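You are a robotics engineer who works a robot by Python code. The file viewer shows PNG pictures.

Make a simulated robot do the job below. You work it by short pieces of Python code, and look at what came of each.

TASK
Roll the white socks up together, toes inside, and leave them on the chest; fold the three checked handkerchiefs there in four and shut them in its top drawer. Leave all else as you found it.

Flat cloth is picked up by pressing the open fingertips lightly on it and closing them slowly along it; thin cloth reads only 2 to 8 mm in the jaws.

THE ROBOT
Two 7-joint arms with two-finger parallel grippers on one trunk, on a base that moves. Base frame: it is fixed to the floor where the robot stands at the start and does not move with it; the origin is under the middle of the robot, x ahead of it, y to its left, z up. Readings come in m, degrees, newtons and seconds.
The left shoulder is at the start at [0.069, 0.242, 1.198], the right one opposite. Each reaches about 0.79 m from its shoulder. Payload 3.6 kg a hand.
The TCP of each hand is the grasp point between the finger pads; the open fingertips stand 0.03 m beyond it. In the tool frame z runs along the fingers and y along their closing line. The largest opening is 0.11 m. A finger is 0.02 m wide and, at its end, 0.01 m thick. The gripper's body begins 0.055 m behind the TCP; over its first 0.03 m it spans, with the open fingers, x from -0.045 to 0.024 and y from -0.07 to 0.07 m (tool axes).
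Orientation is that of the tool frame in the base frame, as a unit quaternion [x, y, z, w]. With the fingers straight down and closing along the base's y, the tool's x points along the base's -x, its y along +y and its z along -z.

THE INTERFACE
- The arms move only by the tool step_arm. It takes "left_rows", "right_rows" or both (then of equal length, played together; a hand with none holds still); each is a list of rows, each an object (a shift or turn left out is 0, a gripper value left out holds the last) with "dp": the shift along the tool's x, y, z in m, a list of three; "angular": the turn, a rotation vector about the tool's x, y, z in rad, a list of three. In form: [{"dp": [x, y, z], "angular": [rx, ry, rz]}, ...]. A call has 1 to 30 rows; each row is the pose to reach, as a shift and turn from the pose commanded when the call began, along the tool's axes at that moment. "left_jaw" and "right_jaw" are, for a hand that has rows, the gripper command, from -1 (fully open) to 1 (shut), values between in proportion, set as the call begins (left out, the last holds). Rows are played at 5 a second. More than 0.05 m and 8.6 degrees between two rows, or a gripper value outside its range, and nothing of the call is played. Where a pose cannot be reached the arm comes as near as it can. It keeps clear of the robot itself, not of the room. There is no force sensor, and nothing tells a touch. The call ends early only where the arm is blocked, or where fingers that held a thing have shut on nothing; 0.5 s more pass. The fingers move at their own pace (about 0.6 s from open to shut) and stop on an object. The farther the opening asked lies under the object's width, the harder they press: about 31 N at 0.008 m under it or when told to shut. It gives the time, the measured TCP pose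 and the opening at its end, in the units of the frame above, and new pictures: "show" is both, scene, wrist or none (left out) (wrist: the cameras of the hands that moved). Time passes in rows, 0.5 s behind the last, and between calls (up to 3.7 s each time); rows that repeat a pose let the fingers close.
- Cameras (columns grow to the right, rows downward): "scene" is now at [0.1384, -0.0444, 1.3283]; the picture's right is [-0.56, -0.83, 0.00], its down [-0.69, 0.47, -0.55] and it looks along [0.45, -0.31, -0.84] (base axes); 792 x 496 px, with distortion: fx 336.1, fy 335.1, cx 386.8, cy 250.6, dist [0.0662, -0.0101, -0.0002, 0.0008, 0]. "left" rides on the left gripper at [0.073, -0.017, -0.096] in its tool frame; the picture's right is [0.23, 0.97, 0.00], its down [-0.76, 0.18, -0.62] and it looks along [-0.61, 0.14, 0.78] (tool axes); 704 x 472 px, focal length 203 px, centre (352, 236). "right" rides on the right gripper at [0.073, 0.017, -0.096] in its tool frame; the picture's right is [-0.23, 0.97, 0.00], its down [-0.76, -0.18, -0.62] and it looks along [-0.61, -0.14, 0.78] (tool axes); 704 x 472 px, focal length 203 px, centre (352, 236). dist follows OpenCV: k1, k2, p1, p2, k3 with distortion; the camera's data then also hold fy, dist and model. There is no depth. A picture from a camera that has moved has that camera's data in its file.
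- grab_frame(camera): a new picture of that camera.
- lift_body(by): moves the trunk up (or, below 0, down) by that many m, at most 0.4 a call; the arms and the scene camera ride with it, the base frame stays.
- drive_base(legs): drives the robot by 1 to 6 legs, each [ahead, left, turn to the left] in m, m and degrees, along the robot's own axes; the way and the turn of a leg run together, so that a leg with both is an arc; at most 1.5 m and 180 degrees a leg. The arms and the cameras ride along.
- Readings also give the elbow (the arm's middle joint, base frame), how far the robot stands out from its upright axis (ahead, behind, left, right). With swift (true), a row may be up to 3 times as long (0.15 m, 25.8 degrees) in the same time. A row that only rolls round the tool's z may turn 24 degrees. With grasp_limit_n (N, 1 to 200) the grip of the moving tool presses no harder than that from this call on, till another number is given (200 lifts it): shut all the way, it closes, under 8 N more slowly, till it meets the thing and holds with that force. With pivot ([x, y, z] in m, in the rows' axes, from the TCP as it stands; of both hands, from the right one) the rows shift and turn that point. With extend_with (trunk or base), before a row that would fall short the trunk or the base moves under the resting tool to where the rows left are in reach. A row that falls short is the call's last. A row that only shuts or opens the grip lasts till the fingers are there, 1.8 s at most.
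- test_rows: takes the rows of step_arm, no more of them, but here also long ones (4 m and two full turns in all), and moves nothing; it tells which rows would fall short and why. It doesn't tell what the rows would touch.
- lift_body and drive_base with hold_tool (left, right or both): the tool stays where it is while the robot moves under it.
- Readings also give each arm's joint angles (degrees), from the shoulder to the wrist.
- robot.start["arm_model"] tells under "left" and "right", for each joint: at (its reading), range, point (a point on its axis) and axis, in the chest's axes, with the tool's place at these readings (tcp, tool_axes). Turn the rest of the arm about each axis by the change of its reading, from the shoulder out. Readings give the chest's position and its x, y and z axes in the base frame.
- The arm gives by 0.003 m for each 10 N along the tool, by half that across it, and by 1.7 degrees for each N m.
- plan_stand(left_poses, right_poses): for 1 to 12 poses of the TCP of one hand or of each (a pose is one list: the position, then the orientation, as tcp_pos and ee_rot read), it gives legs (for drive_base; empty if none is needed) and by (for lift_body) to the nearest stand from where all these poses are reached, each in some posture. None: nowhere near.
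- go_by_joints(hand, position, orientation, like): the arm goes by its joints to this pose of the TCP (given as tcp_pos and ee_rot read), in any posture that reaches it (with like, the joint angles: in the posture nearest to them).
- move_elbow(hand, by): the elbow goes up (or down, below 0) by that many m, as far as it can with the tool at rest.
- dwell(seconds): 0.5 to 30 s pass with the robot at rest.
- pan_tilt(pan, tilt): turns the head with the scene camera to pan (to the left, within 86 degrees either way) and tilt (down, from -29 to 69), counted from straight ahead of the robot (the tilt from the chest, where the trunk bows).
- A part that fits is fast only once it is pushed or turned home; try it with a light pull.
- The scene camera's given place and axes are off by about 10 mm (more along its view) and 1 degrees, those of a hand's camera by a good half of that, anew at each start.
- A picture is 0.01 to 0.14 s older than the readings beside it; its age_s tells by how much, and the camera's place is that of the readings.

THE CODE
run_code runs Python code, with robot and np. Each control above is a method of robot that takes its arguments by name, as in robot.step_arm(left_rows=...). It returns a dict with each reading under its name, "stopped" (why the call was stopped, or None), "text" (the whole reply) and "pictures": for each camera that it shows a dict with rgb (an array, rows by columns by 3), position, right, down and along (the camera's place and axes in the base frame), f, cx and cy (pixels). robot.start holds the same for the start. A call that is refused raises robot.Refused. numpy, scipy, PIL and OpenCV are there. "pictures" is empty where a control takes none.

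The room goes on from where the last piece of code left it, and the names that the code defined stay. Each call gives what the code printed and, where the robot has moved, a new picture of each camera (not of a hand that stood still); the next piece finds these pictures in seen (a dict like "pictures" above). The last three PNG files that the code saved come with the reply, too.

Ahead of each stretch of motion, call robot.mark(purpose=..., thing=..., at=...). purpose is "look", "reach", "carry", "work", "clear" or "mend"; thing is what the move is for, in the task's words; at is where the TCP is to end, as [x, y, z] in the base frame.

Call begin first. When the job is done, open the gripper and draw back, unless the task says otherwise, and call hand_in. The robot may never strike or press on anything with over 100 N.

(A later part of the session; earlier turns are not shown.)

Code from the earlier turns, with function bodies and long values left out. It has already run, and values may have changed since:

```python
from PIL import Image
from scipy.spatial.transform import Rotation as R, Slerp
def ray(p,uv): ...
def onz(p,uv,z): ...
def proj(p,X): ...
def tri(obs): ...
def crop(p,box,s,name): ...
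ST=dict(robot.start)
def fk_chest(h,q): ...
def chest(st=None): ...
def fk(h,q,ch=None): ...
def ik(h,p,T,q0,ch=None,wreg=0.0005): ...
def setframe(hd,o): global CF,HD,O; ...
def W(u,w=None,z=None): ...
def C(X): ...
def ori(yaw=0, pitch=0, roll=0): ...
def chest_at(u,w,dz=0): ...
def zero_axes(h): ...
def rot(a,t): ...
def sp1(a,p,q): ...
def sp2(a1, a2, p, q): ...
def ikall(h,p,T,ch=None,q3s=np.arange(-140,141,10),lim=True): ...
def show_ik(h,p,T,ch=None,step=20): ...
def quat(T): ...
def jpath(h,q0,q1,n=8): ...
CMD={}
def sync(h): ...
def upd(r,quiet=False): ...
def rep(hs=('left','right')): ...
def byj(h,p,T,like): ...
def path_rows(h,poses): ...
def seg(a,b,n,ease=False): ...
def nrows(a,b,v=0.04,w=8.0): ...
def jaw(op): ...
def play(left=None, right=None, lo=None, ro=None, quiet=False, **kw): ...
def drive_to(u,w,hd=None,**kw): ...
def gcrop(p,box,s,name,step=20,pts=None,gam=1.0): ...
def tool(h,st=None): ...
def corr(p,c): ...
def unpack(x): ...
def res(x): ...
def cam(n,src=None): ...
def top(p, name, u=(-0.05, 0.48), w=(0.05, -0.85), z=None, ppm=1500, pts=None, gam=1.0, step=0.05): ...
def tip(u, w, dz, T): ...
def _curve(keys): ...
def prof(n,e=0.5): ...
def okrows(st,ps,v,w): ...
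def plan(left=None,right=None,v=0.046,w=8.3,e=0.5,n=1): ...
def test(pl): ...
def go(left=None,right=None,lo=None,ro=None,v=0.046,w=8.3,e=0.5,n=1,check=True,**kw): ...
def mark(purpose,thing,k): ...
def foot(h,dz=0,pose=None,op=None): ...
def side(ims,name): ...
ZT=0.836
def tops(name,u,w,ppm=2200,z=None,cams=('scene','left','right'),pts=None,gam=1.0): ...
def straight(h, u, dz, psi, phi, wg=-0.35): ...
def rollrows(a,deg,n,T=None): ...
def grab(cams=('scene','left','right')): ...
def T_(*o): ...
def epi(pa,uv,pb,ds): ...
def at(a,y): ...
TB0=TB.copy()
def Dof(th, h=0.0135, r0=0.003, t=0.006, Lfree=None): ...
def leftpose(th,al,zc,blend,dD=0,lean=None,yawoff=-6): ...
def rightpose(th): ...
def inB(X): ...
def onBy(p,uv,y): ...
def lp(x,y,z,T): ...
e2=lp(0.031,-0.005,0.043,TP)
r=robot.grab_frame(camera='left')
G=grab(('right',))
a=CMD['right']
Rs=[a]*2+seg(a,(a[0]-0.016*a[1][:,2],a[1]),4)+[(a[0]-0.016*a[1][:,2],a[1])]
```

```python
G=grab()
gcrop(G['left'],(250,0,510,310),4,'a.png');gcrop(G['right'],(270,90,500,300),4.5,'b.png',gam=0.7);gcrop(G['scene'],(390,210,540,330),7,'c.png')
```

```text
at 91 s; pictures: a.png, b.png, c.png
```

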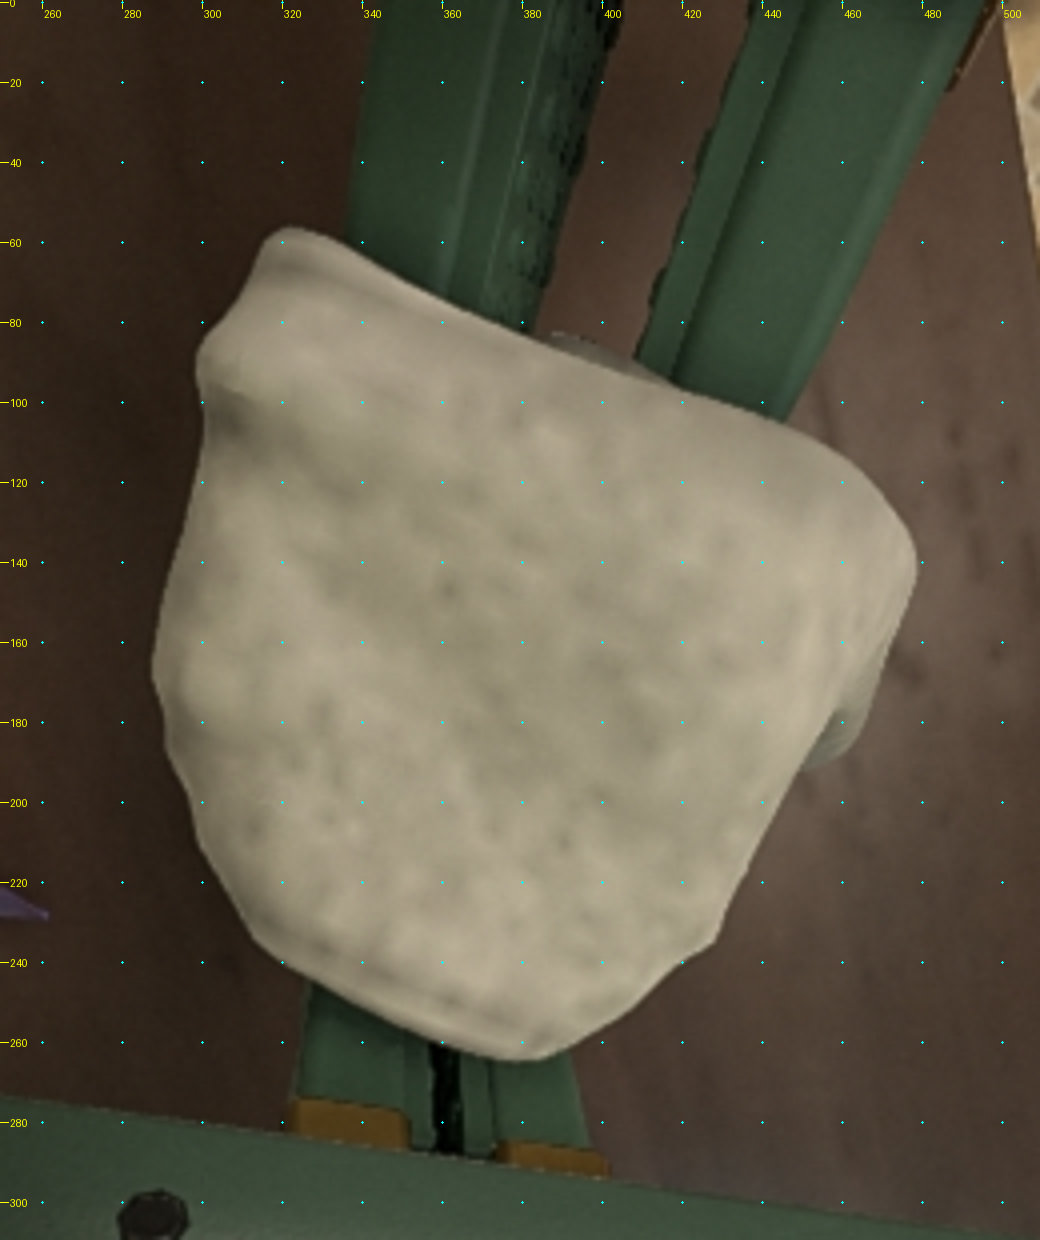

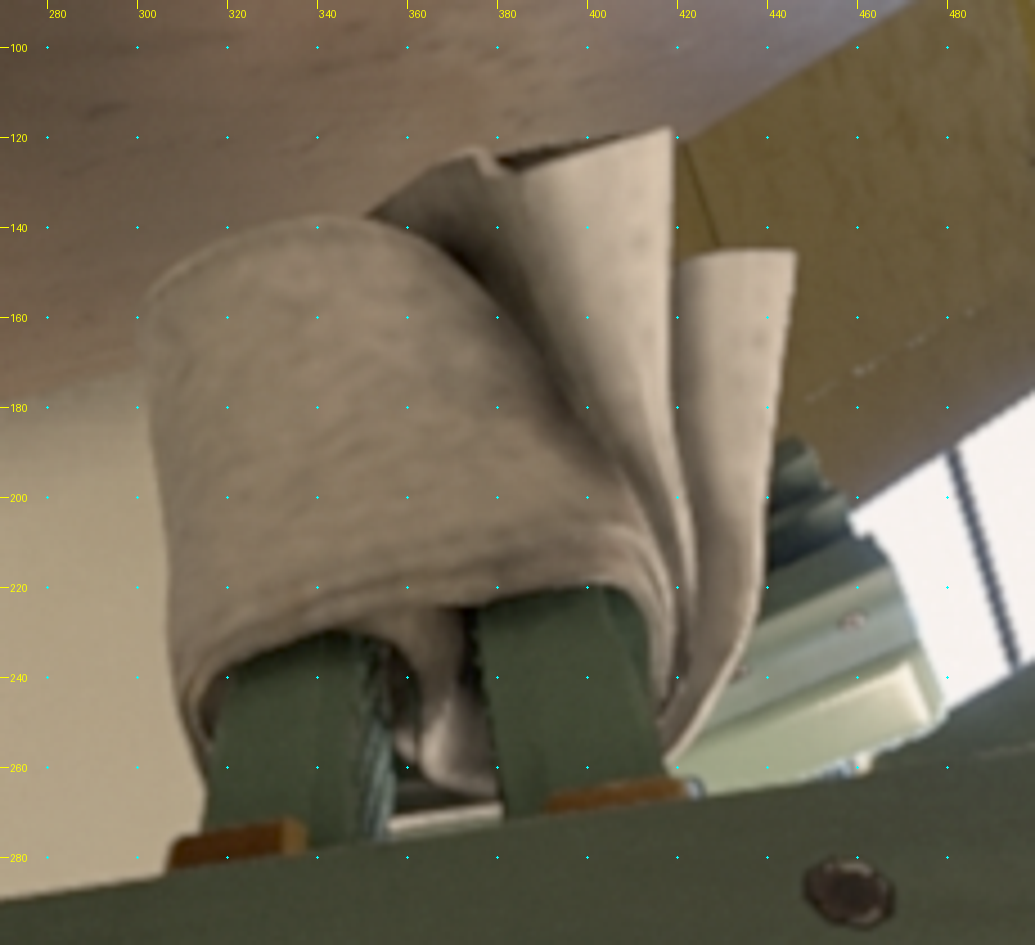

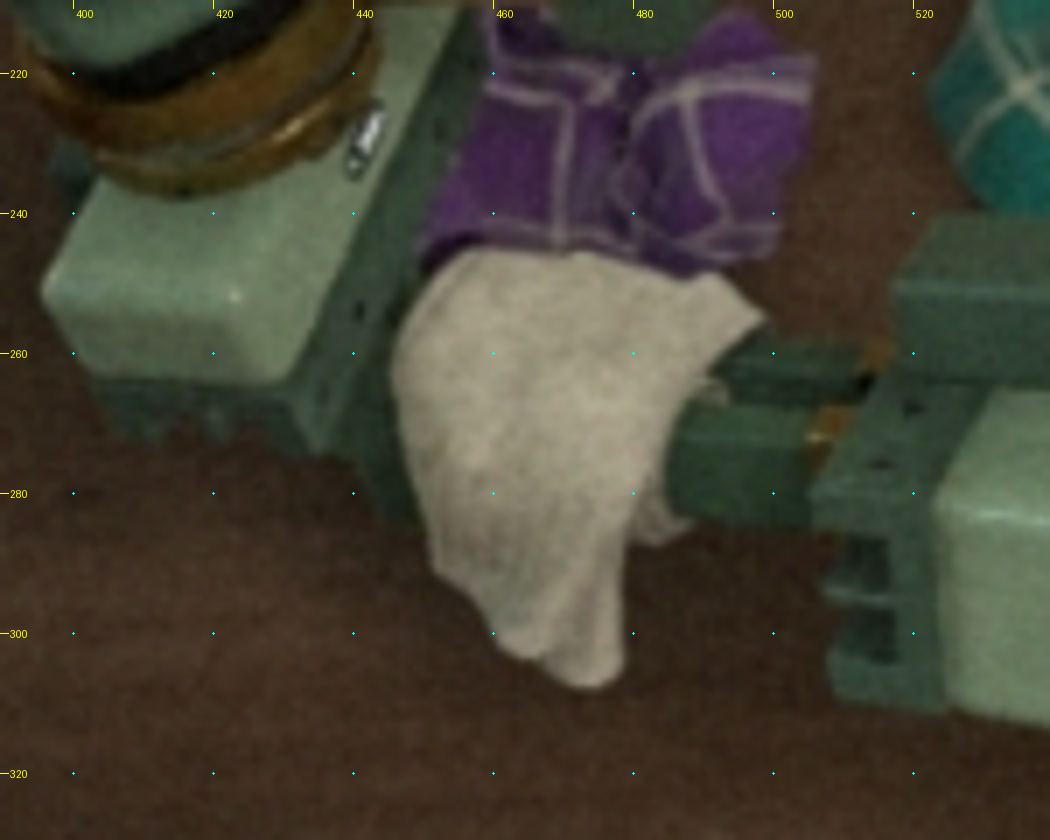

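```python
def follow(h,poses,q0=None):
    q=np.array(ST[h+'_joint angles'] if q0 is None else q0,float); out=[]
    for p_,T in poses:
        q,e1,e2=ik(h,p_,T,q,wreg=0.02); out.append((q,e1,e2))
    return out
def Bpose(u,w,dz,yaw,pit,roll=0): return (W(u,w,ZT+dz),ori(yaw,90-pit)@R.from_euler('z',roll,degrees=True).as_matrix())
for u_,w_,yw,pt in((0.055,-0.10,30,14),(0.05,-0.11,45,18),(0.055,-0.10,15,12),(0.3,-0.1,45,35)):
    k=Bpose(u_,w_,0.035,yw,pt); print(u_,w_,yw,pt); show_ik('right',*k)
    print(test(plan(None,[k])))
```

```text
0.055 -0.1 30 14
   [  86.  -21. -140.   98.   32. -110.  169.] elbow [ 0.02 -0.36  1.12]
   [  86.  -21. -140.   98.  141.  110.  -82.] elbow [ 0.02 -0.36  1.12]
   [  66.   -5. -120.   98.    7. -100.  138.] elbow [-0.   -0.44  1.02]
   [  66.   -5. -120.   98.  125.  100. -104.] elbow [-0.   -0.44  1.02]
   [  46.    2. -100.   98.  -14.  -85.  112.] elbow [-0.07 -0.48  0.95]
   [  46.    2. -100.   98.  117.   85. -117.] elbow [-0.07 -0.48  0.95]
   [ 26.   2. -80.  98. -30. -66.  88.] elbow [-0.15 -0.48  0.9 ]
   [  26.    2.  -80.   98.  113.   66. -128.] elbow [-0.15 -0.48  0.9 ]
   [  6.  -5. -60.  98. -42. -45.  62.] elbow [-0.25 -0.44  0.89]
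   [   6.   -5.  -60.   98.  115.   45. -141.] elbow [-0.25 -0.44  0.89]
   [-14. -21. -40.  98. -35. -20.  16.] elbow [-0.34 -0.36  0.93]
every row is in reach
0.05 -0.11 45 18
   [  90.  -13. -140.  105.   12.  -90.  157.] elbow [ 0.04 -0.41  1.13]
   [  90.  -13. -140.  105.  139.   90.  -76.] elbow [ 0.04 -0.41  1.13]
   [  71.    4. -120.  105.   -3.  -78.  126.] elbow [ 0.02 -0.49  1.04]
   [  71.    4. -120.  105.  133.   78.  -98.] elbow [ 0.02 -0.49  1.04]
   [  51.   11. -100.  105.  -12.  -66.  100.] elbow [-0.05 -0.52  0.97]
   [  51.   11. -100.  105.  132.   66. -116.] elbow [-0.05 -0.52  0.97]
   [ 32.  11. -80. 105. -15. -53.  73.] elbow [-0.12 -0.52  0.92]
   [  32.   11.  -80.  105.  137.   53. -136.] elbow [-0.12 -0.52  0.92]
   [ 12.   4. -60. 105. -11. -42.  39.] elbow [-0.22 -0.49  0.89]
   [  12.    4.  -60.  105.  148.   42. -163.] elbow [-0.22 -0.49  0.89]
   [ -7. -13. -40. 105.  10. -36. -12.] elbow [-0.31 -0.41  0.9 ]
every row is in reach
0.055 -0.1 15 12
   [  62.  -13. -120.   89.   21. -121.  152.] elbow [-0.02 -0.4   1.01]
   [  62.  -13. -120.   89.  118.  121. -112.] elbow [-0.02 -0.4   1.01]
   [  42.   -6. -100.   89.  -10. -104.  123.] elbow [-0.09 -0.43  0.94]
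   [  42.   -6. -100.   89.  104.  104. -122.] elbow [-0.09 -0.43  0.94]
   [ 22.  -6. -80.  89. -37. -82. 101.] elbow [-0.17 -0.43  0.9 ]
   [  22.   -6.  -80.   89.   96.   82. -126.] elbow [-0.17 -0.43  0.9 ]
   [  2. -13. -60.  89. -62. -56.  83.] elbow [-0.27 -0.4   0.9 ]
   [   2.  -13.  -60.   89.   88.   56. -127.] elbow [-0.27 -0.4   0.9 ]
every row is in reach
0.3 -0.1 45 35
   [  92.  -16. -140.   48.   16.  -10.  117.] elbow [ 0.04 -0.39  1.15]
   [  85.  -10. -120.   48.   43.  -16.   72.] elbow [ 0.04 -0.41  1.12]
   [  85.  -10. -120.   48. -145.   16. -116.] elbow [ 0.04 -0.41  1.12]
   [  76.   -7. -100.   48.   48.  -23.   48.] elbow [ 0.03 -0.43  1.08]
   [  76.   -7. -100.   48. -143.   23. -144.] elbow [ 0.03 -0.43  1.08]
   [ 67.  -7. -80.  48.  47. -31.  31.] elbow [ 0.01 -0.43  1.05]
   [  67.   -7.  -80.   48. -149.   31. -164.] elbow [ 0.01 -0.43  1.05]
   [ 59. -10. -60.  48.  42. -37.  17.] elbow [-0.01 -0.41  1.02]
   [ 51. -16. -40.  48.  35. -43.   3.] elbow [-0.04 -0.39  1.  ]
right hand would fall short: row 5, 6, 7, 8, 9, 10, 11 (row 5: the arm would meet the other arm; short by 0.009 m and 0.0 degrees; another posture of the arm reaches the last pose; with extend_with the robot looks for a place from which the rows are in reach)
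at 91 s; pictures: scene, left
```

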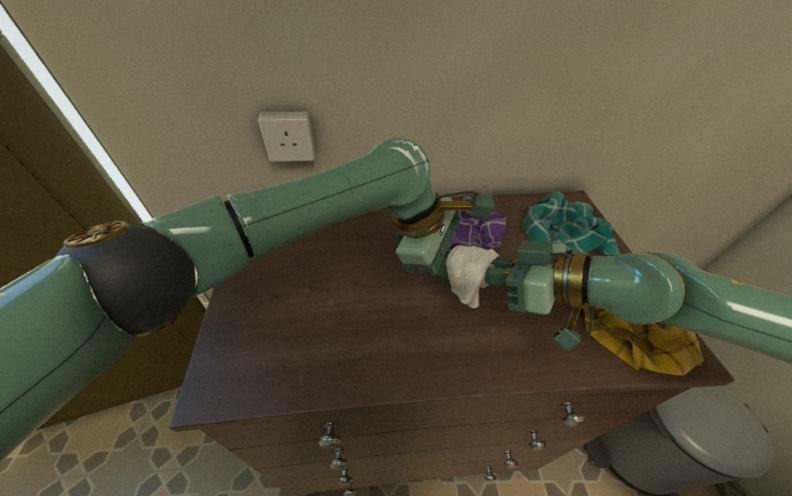

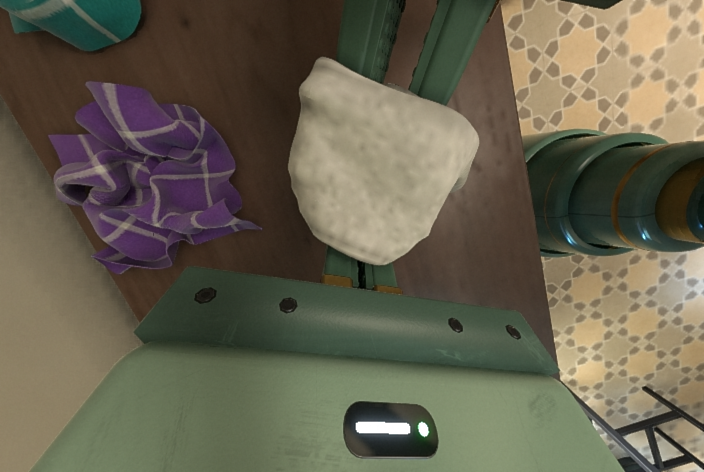

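```python
a=CMD['left']
b=(a[0]-0.05*a[1][:,2]+TB0@[0,0,0.03],a[1])
c=tip(0.16,-0.06,0.20,ori(20,-10,-5))
pl=plan([b,tip(0.19,-0.27,0.19,ori(42,-18,-8)),c],v=0.04);print(test(pl))
mark('clear','white socks',c)
play([a]*2+pl['left'],None,lo=0.06,grasp_limit_n=200)
k=[Bpose(0.10,-0.30,0.115,42,20,10),Bpose(0.062,-0.15,0.078,20,14,6)]
pl=plan(None,k,v=0.035,w=5);print(test(pl))
for q,e1,e2 in follow('right',pl['right']): print(q.round(),round(e1,4),round(e2,1))
```

```text
every row is in reach
left err [-0.0004  0.0005 -0.0002] deg 0.3
left C [ 0.1636 -0.0553  1.0652] z [-0.14 -0.14 -0.98] y [-0.35  0.93 -0.09] open 0.0595 q [  94   42  -76   95  144 -125  118]
t 95.7 chest [0.1824, -0.2218, 1.2013]
every row is in reach
[  35.   64.  -52.  121. -112.   23.  172.] 0.0 0.1
[  19.   52.  -32.  125. -129.   37.  172.] 0.0 0.1
[  13.   41.  -26.  128. -144.   47.  172.] 0.0 0.0
[   9.   31.  -25.  131. -158.   53.  172.] 0.0 0.0
[   1.   10.  -18.  131. -164.   63.  151.] 0.0007 2.0
[  -9.  -13.  -13.  129. -164.   63.  127.] 0.0023 6.3
[ -17.  -23.  -16.  127. -164.   53.  118.] 0.0029 7.8
[ -20.  -23.  -23.  122. -164.   38.  122.] 0.0034 8.8
[ -22.  -23.  -27.  117. -164.   26.  126.] 0.0039 9.9
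[ -22.  -23.  -30.  112. -164.   16.  130.] 0.0045 11.2
[ -21.  -23.  -32.  107. -164.    9.  133.] 0.0051 12.4
at 96 s; pictures: scene, left
```

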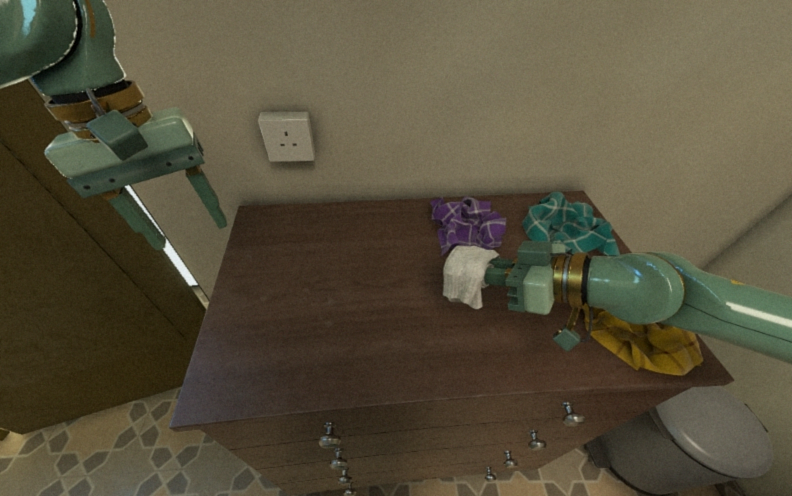

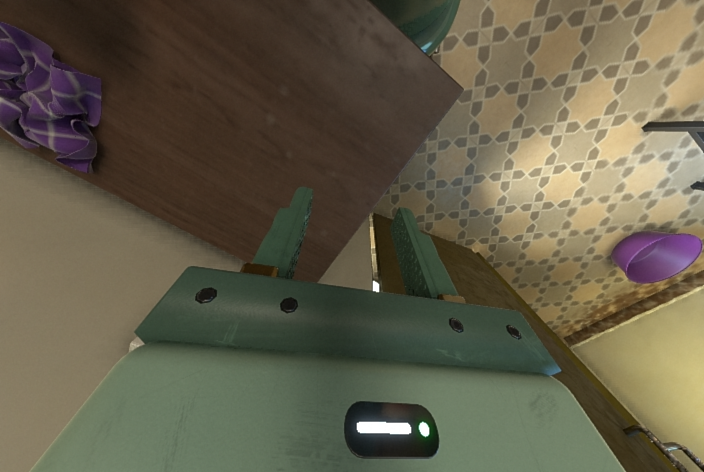

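```python
kB=Bpose(0.066,-0.155,0.085,22,15,6)
def jp2(h,q0,q1,n=8):
    for s in np.linspace(0,1,n+1):
        p_,T,pts=fk(h,np.array(q0)*(1-s)+np.array(q1)*s)
        print('  tcp',C(p_).round(3),'z',(CF.T@T[:,2]).round(2),'y',(CF.T@T[:,1]).round(2),'cam',C(p_+T@[0.073,0.017,-0.096]).round(3),'el',C(pts[3]).round(2))
for q in ikall('right',*kB,None,[-100,-90,-80,-70]):
    if q[5]<0: print(q.round(),C(fk('right',q)[2][3]).round(2)); 
qn=[q for q in ikall('right',*kB,None,[-90]) if q[5]<0][0]
jp2('right',ST['right_joint angles'],qn)
```

```text
[  53.    8. -100.  112.    1. -104.  124.] [-0.04 -0.51  0.97]
[ 41.   9. -90. 112.  -9. -95. 110.] [-0.08 -0.51  0.94]
[ 30.   8. -80. 112. -18. -85.  97.] [-0.13 -0.51  0.91]
[ 19.   5. -70. 112. -26. -74.  83.] [-0.19 -0.49  0.89]
  tcp [ 0.141 -0.44   0.948] z [ 0.5   0.75 -0.42] y [-0.75  0.62  0.22] cam [ 0.049 -0.517  0.928] el [-0.16 -0.77  1.1 ]
  tcp [ 0.145 -0.385  0.96 ] z [ 0.54  0.81 -0.22] y [-0.78  0.58  0.25] cam [ 0.056 -0.456  0.917] el [-0.14 -0.75  1.07]
  tcp [ 0.149 -0.341  0.971] z [ 0.59  0.8  -0.05] y [-0.76  0.58  0.28] cam [ 0.06  -0.399  0.911] el [-0.12 -0.73  1.04]
  tcp [ 0.151 -0.305  0.975] z [0.67 0.74 0.05] y [-0.71  0.62  0.32] cam [ 0.06  -0.347  0.906] el [-0.11 -0.7   1.01]
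  tcp [ 0.15  -0.274  0.971] z [0.75 0.65 0.09] y [-0.63  0.69  0.35] cam [ 0.054 -0.301  0.9  ] el [-0.1  -0.67  0.99]
  tcp [ 0.142 -0.244  0.96 ] z [0.83 0.56 0.05] y [-0.54  0.76  0.36] cam [ 0.041 -0.261  0.893] el [-0.09 -0.63  0.97]
  tcp [ 0.125 -0.214  0.945] z [ 0.88  0.48 -0.03] y [-0.44  0.83  0.33] cam [ 0.02  -0.226  0.885] el [-0.08 -0.59  0.96]
  tcp [ 0.1   -0.184  0.931] z [ 0.9   0.41 -0.14] y [-0.37  0.9   0.24] cam [-0.01  -0.197  0.879] el [-0.08 -0.55  0.95]
  tcp [ 0.066 -0.155  0.921] z [ 0.9   0.36 -0.26] y [-0.35  0.93  0.1 ] cam [-0.046 -0.174  0.877] el [-0.08 -0.51  0.94]
at 96 s; pictures: none, as the robot has not moved
```

```python
kB=Bpose(0.066,-0.155,0.105,22,15,6)
qn=[q for q in ikall('right',*kB,None,[-90]) if q[5]<0][0]
mark('carry','white socks',Bpose(0.046,-0.105,0.036,20,14))
r=byj('right',*kB,qn)
```

```text
Traceback (most recent call last):
  File "code65", line 5, in <module>
    r=byj('right',*kB,qn)
  File "code9", line 18, in byj
    r=robot.go_by_joints(hand=h,position=[float(x) for x in p],orientation=quat(T),like=[float(x) for x in like]); upd(r); sync(h); return r
Refused: it found no way there; nothing moved
at 96 s; pictures: scene
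```

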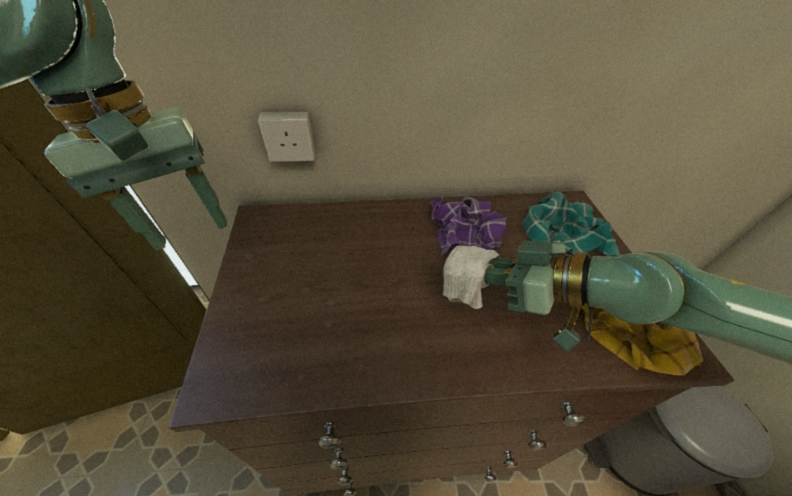

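```python
k=[Bpose(0.11,-0.31,0.125,43,21,10),Bpose(0.064,-0.15,0.085,21,14,6)]
go(None,k,v=0.03,w=4.5)
```

```text
right err [ 0.0001 -0.0001 -0.0002] deg 0.3
right C [ 0.0641 -0.1501  0.9208] z [ 0.91  0.35 -0.24] y [-0.33  0.94  0.1 ] open 0.0127 q [ 38   7 -88 110 -13 -94 107]
t 101.0 chest [0.1826, -0.2218, 1.2011]
at 101 s; pictures: scene, right
```

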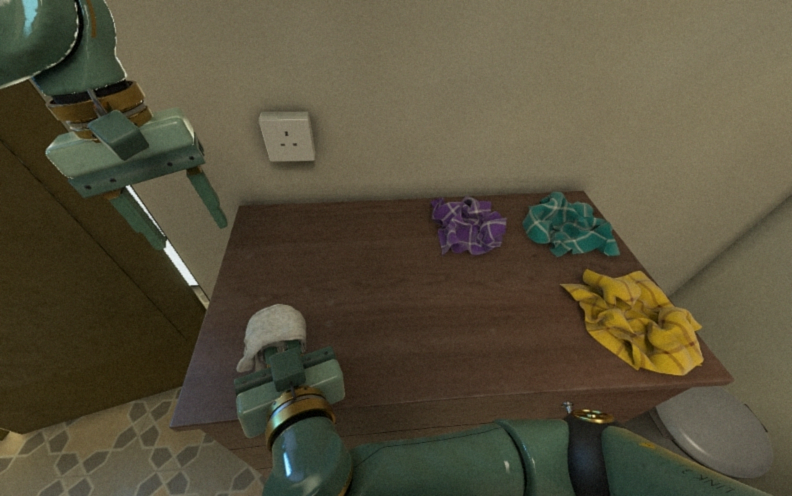

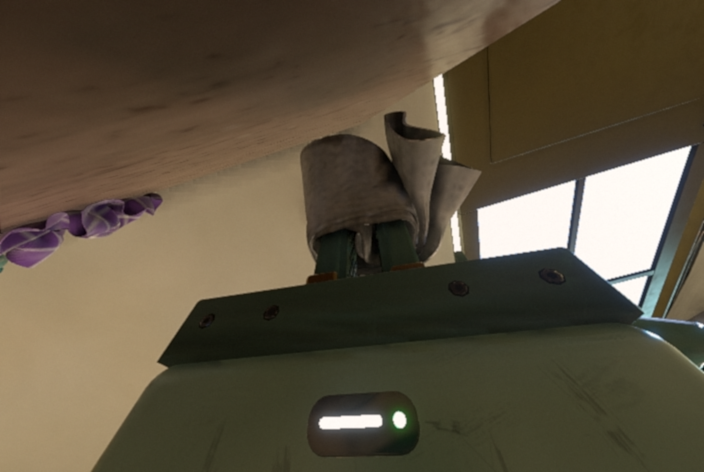

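```python
k=[Bpose(0.061,-0.150,0.070,15,14,-28),Bpose(0.056,-0.128,0.054,15,14,-28),Bpose(0.048,-0.095,0.046,15,14,-18)]
go(None,k,v=0.012,w=7,e=0.2)
```

```text
Traceback (most recent call last):
  File "code67", line 3, in <module>
    go(None,k,v=0.012,w=7,e=0.2)
    ~~^^^^^^^^^^^^^^^^^^^^^^^^^^
  File "code19", line 6, in go
    if not t.startswith('every row is in reach'): raise RuntimeError('TEST: '+t)
                                                  ^^^^^^^^^^^^^^^^^^^^^^^^^^^^^^
RuntimeError: TEST: right hand would fall short: row 5, 6, 7, 8, 9, 10, 11, 12, 13, 14 (row 5: the arm would meet the robot's body; short by 0.001 m and 4.0 degrees; another posture of the arm reaches the last pose; with extend_with the robot looks for a place from which the rows are in reach)
at 102 s; pictures: scene
```

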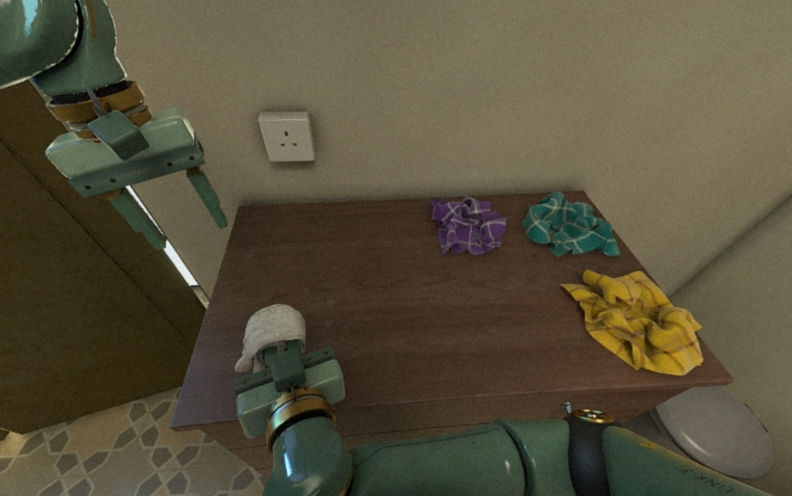

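```python
for yw,pt in((20,16),(24,17),(28,18),(32,19)):
    d=np.array([-np.sin(np.radians(yw)),np.cos(np.radians(yw))]); p0=np.array([0.063,-0.150])
    k=[Bpose(*p0,0.072,yw,pt,-28),Bpose(*(p0+0.02*d),0.056,yw,pt,-28),Bpose(*(p0+0.05*d),0.048,yw,pt,-18)]
    k2=k+[Bpose(*(p0+0.04*d),0.038,yw,pt,10)]
    t_=test(plan(None,k2,v=0.012,w=7,e=0.2));print(yw,pt,t_[:150])
    if t_.startswith('every'):
        go(None,k,v=0.012,w=7,e=0.2);break
```

```text
20 16 every row is in reach
right err [ 0.0004  0.0005 -0.0005] deg 0.1
right C [ 0.0463 -0.1025  0.8835] z [ 0.9   0.33 -0.28] y [-0.41  0.86 -0.3 ] open 0.0127 q [ 40  -2 -95  98 -11 -98  93]
t 107.2 chest [0.1826, -0.2216, 1.2008]
at 107 s; pictures: scene, right
```

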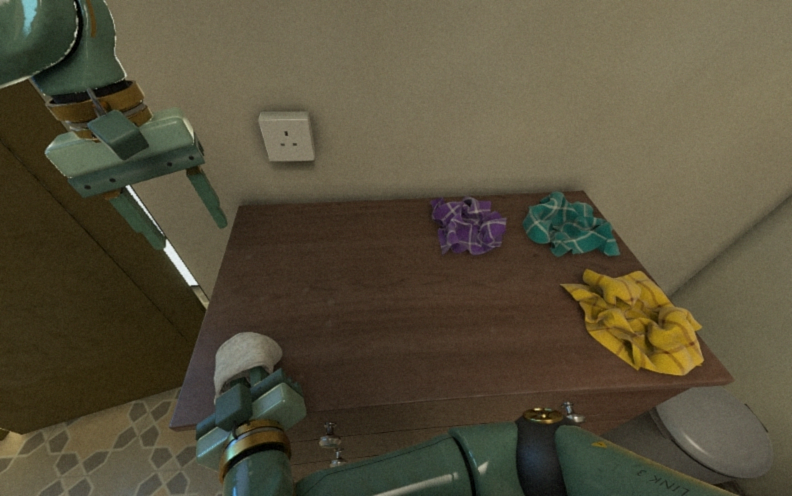

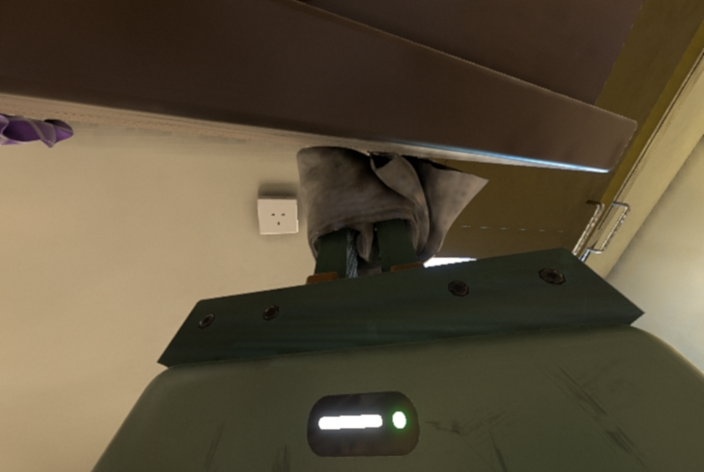

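```python
gcrop(seen['right'],(270,110,520,290),5,'b.png',gam=0.6);gcrop(seen['scene'],(180,300,320,420),7,'c.png')
```

```text
at 107 s; pictures: b.png, c.png
```

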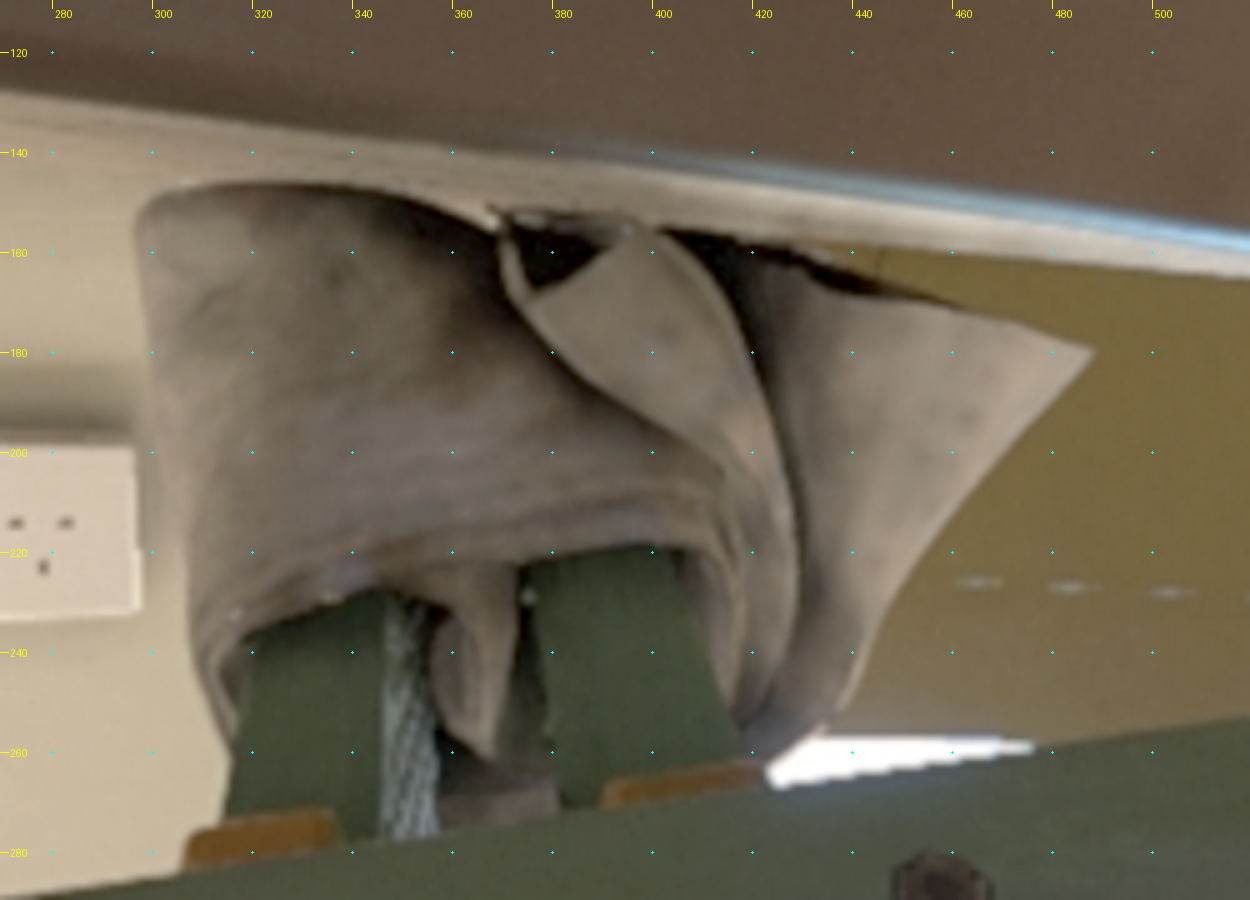

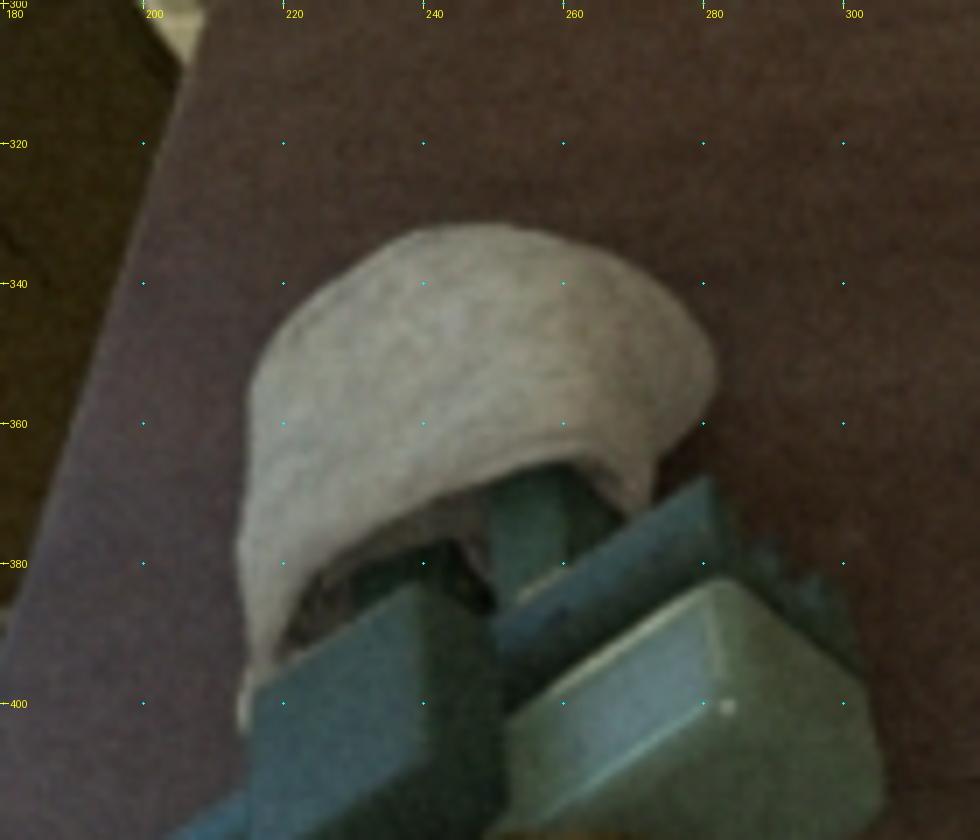

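```python
kf=Bpose(0.048,-0.082,0.037,20,15,-28)
go(None,[Bpose(0.047,-0.095,0.043,20,15.5,-28),kf],v=0.008,w=6,e=0.3)
pB1,TB1=kf
TF=np.stack([-TB1[:,2],TB1[:,1],TB1[:,0]],1); print(np.linalg.det(TF))
def fork(x,y,z): return (pB1+TB1@np.array([x,y,z])-0.03*TF[:,2],TF)
kl=[fork(-0.09,0,-0.025),fork(-0.04,0,-0.036)]
print(test(plan(kl+[fork(0.012,0,-0.036)],v=0.03)))
show_ik('left',*fork(0.012,0,-0.036))
```

```text
right err [ 0.0002  0.0002 -0.0001] deg 0.3
right C [ 0.0482 -0.0818  0.8729] z [ 0.91  0.33 -0.26] y [-0.41  0.79 -0.45] open 0.0127 q [ 42  -6 -98  90 -10 -98  88]
t 109.7 chest [0.1825, -0.2218, 1.201]
1.0
every row is in reach
   [ 113.   54. -140.  128.  105.  -32.   89.] elbow [-0.06  0.23  1.23]
   [ 113.   54. -140.  128.  -92.   32. -108.] elbow [-0.06  0.23  1.23]
   [  97.   61. -120.  128.  103.  -46.   94.] elbow [-0.08  0.25  1.18]
   [  97.   61. -120.  128. -101.   46. -110.] elbow [-0.08  0.25  1.18]
   [  80.   64. -100.  128.  102.  -57.   97.] elbow [-0.1   0.26  1.15]
   [  80.   64. -100.  128. -108.   57. -113.] elbow [-0.1   0.26  1.15]
   [ 63.  64. -80. 128. 102. -66.  99.] elbow [-0.12  0.26  1.11]
   [  63.   64.  -80.  128. -114.   66. -117.] elbow [-0.12  0.26  1.11]
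   [ 46.  61. -60. 128. 103. -77. 101.] elbow [-0.14  0.25  1.07]
   [  46.   61.  -60.  128. -120.   77. -122.] elbow [-0.14  0.25  1.07]
   [ 30.  54. -40. 128. 105. -92. 105.] elbow [-0.16  0.23  1.02]
   [  30.   54.  -40.  128. -130.   92. -130.] elbow [-0.16  0.23  1.02]
   [  17.   38.  -20.  128.  109. -118.  111.] elbow [-0.19  0.17  0.95]
   [  17.   38.  -20.  128. -150.  118. -148.] elbow [-0.19  0.17  0.95]
   [-54. 142.  20. 128. 129. -11.  61.] elbow [-0.02  0.17  1.3 ]
   [ -54.  142.   20.  128.  -56.   11. -125.] elbow [-0.02  0.17  1.3 ]
at 110 s; pictures: scene, right
```

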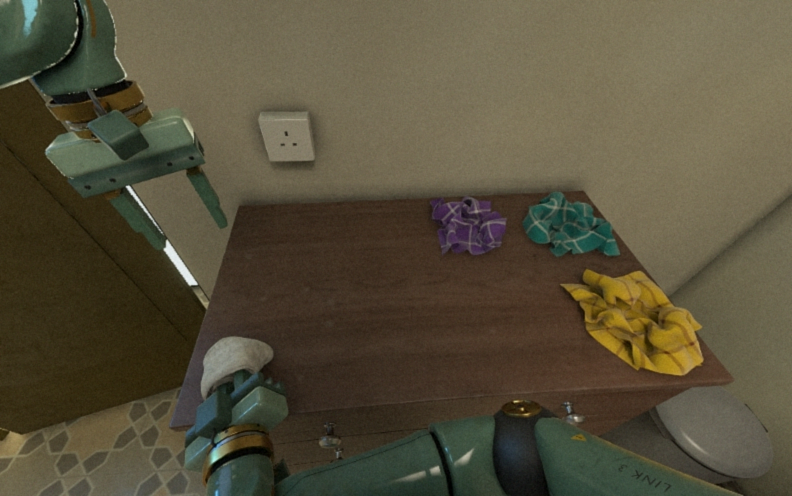

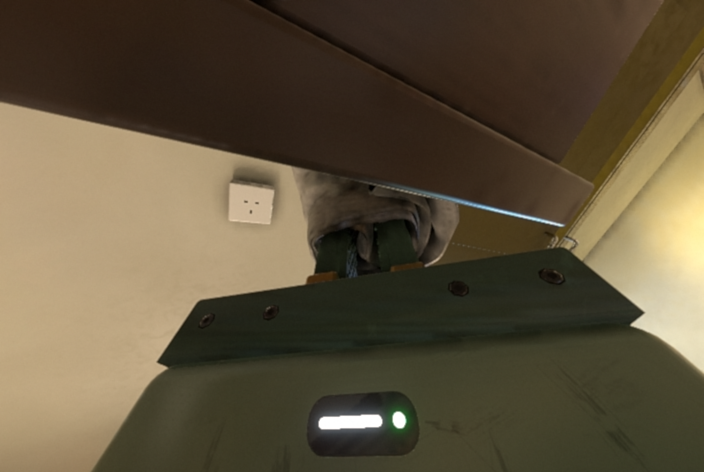

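```python
kl=[fork(-0.09,0,-0.025),fork(-0.035,0,-0.034)]
mark('reach','white socks',fork(0.012,0,-0.036))
pl=plan(kl,v=0.035,e=0.8)
play(pl['left'],[kf],lo=0.056,ro=0.008)
```

```text
left err [-0.0004 -0.     -0.0004] deg 0.2
right err [ 0.0002  0.0003 -0.0002] deg 0.3
left C [ 0.0202 -0.0595  0.9368] z [-0.06 -0.52 -0.85] y [-0.41  0.79 -0.45] open 0.0566 q [ 58  68 -66 130 112 -76  98]
right C [ 0.0482 -0.0817  0.8728] z [ 0.91  0.33 -0.26] y [-0.42  0.79 -0.45] open 0.0076 q [ 42  -6 -98  91 -10 -98  88]
t 111.8 chest [0.1826, -0.2216, 1.2009]
at 112 s; pictures: scene, right, left
```

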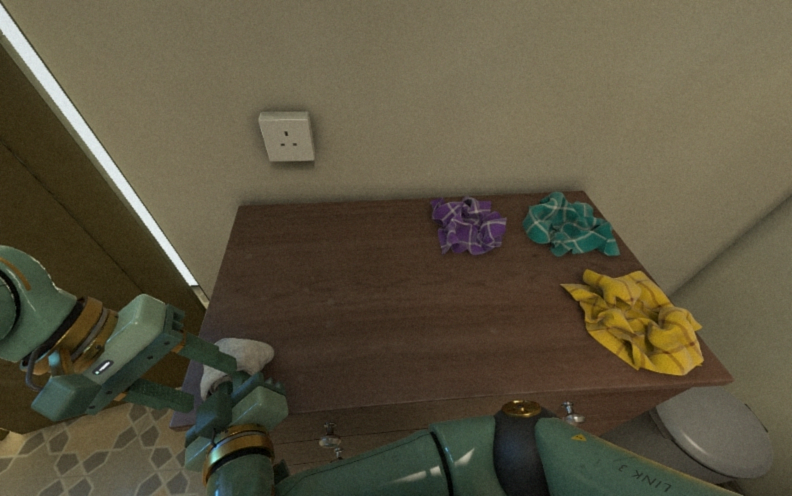

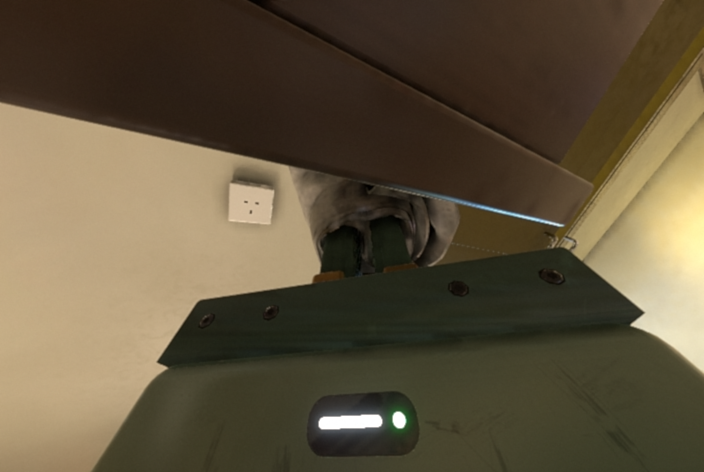

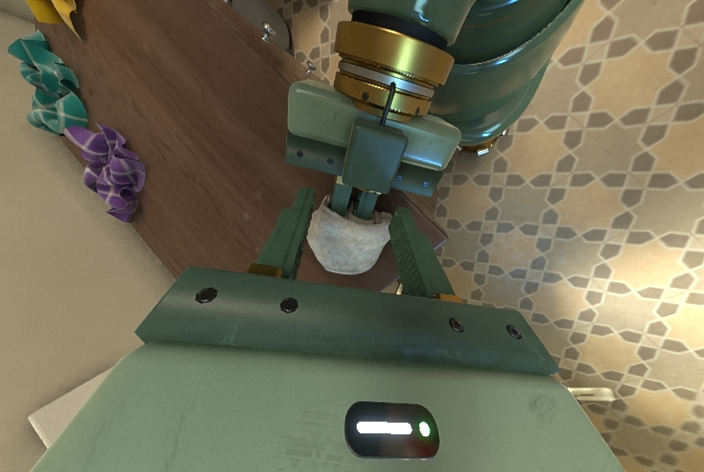

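```python
Gl=cam('left'); t,T=tool('right')
pts=proj(Gl,[t+T@[x,y,z] for x in(-0.01,) for y in(-0.0038,0.0038) for z in(-0.055,-0.046,-0.036,-0.026,-0.016)])
pts2=proj(Gl,[t+T@[x,y,z] for x in(0.012,) for y in(-0.028,0.028) for z in(-0.046,-0.026)])
print(pts.round(1),pts2.round(1))
gcrop(seen['left'],(280,150,440,290),8,'a.png',pts=list(pts)+list(pts2),gam=0.8,step=10)
```

```text
[[354.9 168.2]
 [352.2 179.5]
 [349.4 191.2]
 [346.8 202. ]
 [344.4 212.1]
 [364.8 170.5]
 [361.8 181.7]
 [358.6 193.2]
 [355.7 203.8]
 [353.  213.8]] [[324.1 162.5]
 [321.  184.4]
 [387.9 177.1]
 [380.8 197.1]]
at 112 s; pictures: a.png
```

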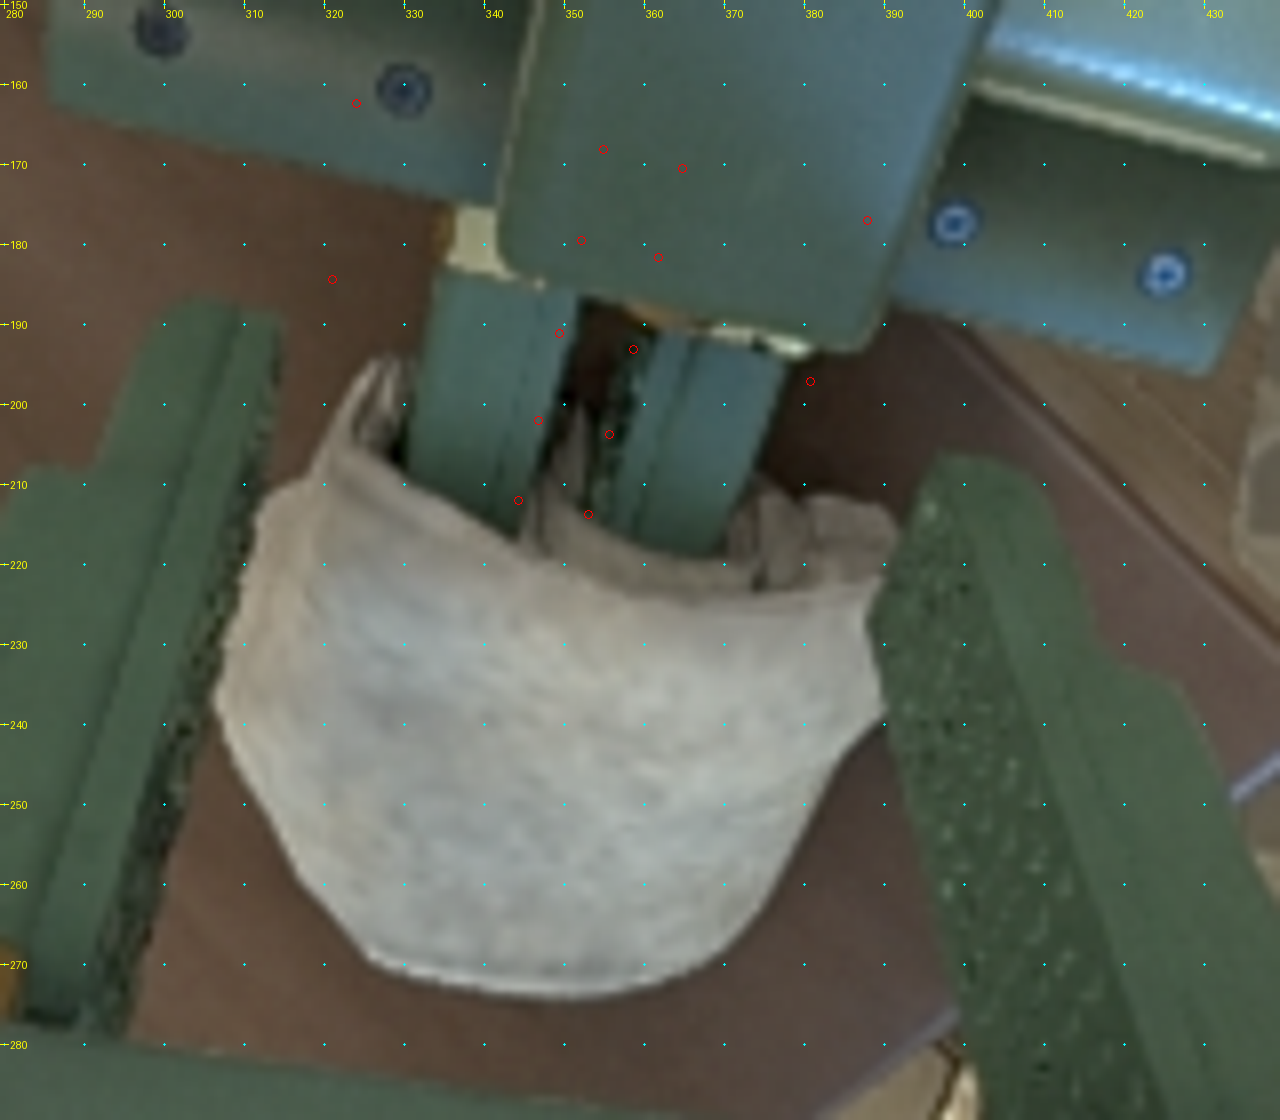

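```python
fk_=fork(0.012,0.002,-0.035)
back=lambda d:(pB1-d*TB1[:,2],TB1)
print(test({'left':[fk_]*4,'right':[back(0.02*i) for i in range(1,5)]}))
pl=plan([fk_],v=0.016,e=0.8)
play(pl['left'],None,quiet=True)
play([fk_]*2,None,lo=0.041,grasp_limit_n=10)
```

```text
right hand would fall short: row 2, 3, 4 (row 2: the arm would meet the robot's body; short by 0.009 m and 0.0 degrees; the last pose is in reach with the trunk moved by 0.1 m; with extend_with the robot looks for a place from which the rows are in reach)
left err [-0.0008 -0.0003 -0.0005] deg 0.3
left C [ 0.0156 -0.083   0.896 ] z [-0.06 -0.52 -0.85] y [-0.41  0.79 -0.45] open 0.0413 q [ 52  63 -67 128 103 -73 100]
t 114.8 chest [0.1824, -0.2216, 1.2012]
at 115 s; pictures: scene, left
```

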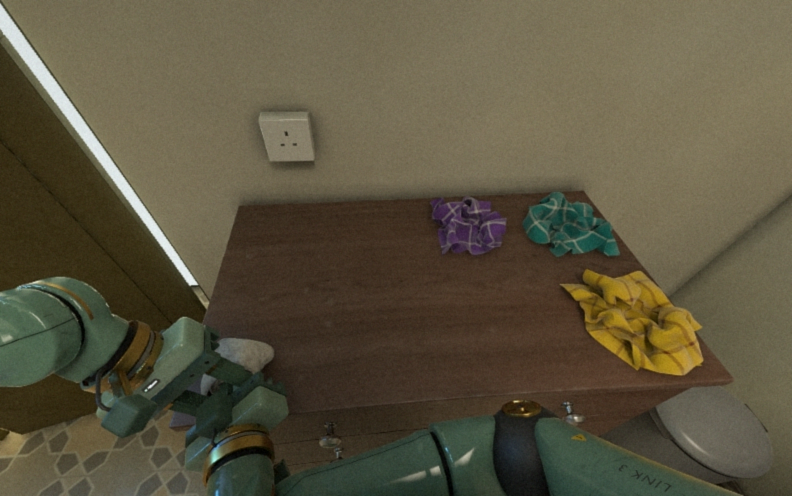

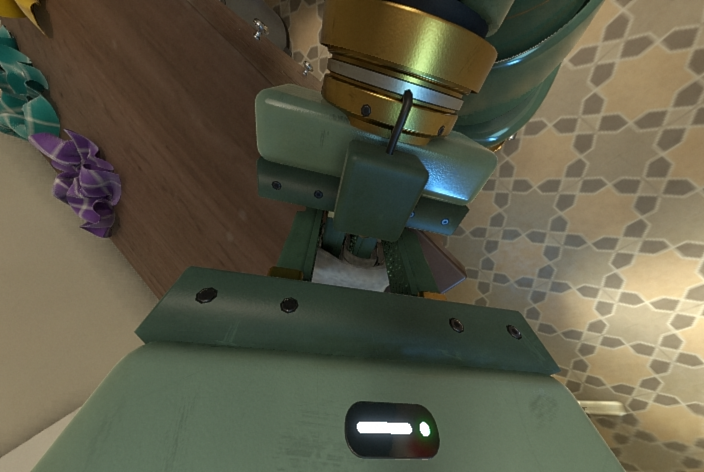

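```python
gcrop(seen['left'],(280,190,440,300),7,'a.png',gam=0.7,step=10)
piv=pB1+TB1@[0,0,-0.03]
def backs(d,dy,dp):
    Rm=R.from_euler('z',dy,degrees=True).as_matrix()@R.from_rotvec(CF@np.array([-np.sin(np.radians(20)),np.cos(np.radians(20)),0])*np.radians(dp)).as_matrix()
    T=Rm@TB1; return (piv+T@[0,0,0.03-d],T)
for dy,dp in((0,8),(6,0),(6,6),(10,6),(10,10),(14,10)):
    Rs=[backs(0.075*s,dy*s,dp*s) for s in np.linspace(0.125,1,8)]
    print(dy,dp,test({'left':[fk_]*8,'right':Rs})[:170])
```

```text
0 8 right hand would fall short: row 4, 5, 6, 7, 8 (row 4: the arm would meet the robot's body; short by 0.011 m and 1.0 degrees; the last pose is in reach with the trunk mov
6 0 right hand would fall short: row 4, 5, 6, 7, 8 (row 4: the arm would meet the robot's body; short by 0.007 m and 1.0 degrees; the last pose is in reach with the trunk mov
6 6 right hand would fall short: row 4, 5, 6, 7, 8 (row 4: the arm would meet the robot's body; short by 0.011 m and 1.0 degrees; the last pose is in reach with the trunk mov
10 6 right hand would fall short: row 4, 5, 6, 7, 8 (row 4: the arm would meet the robot's body; short by 0.011 m and 2.0 degrees; the last pose is in reach with the trunk mov
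10 10 right hand would fall short: row 4, 5, 6, 7, 8 (row 4: the arm would meet the robot's body; short by 0.012 m and 2.0 degrees; the last pose is in reach with the trunk mov
14 10 right hand would fall short: row 4, 5, 6, 7, 8 (row 4: the arm would meet the robot's body; short by 0.012 m and 3.0 degrees; the last pose is in reach with the trunk mov
at 115 s; pictures: scene, a.png
```

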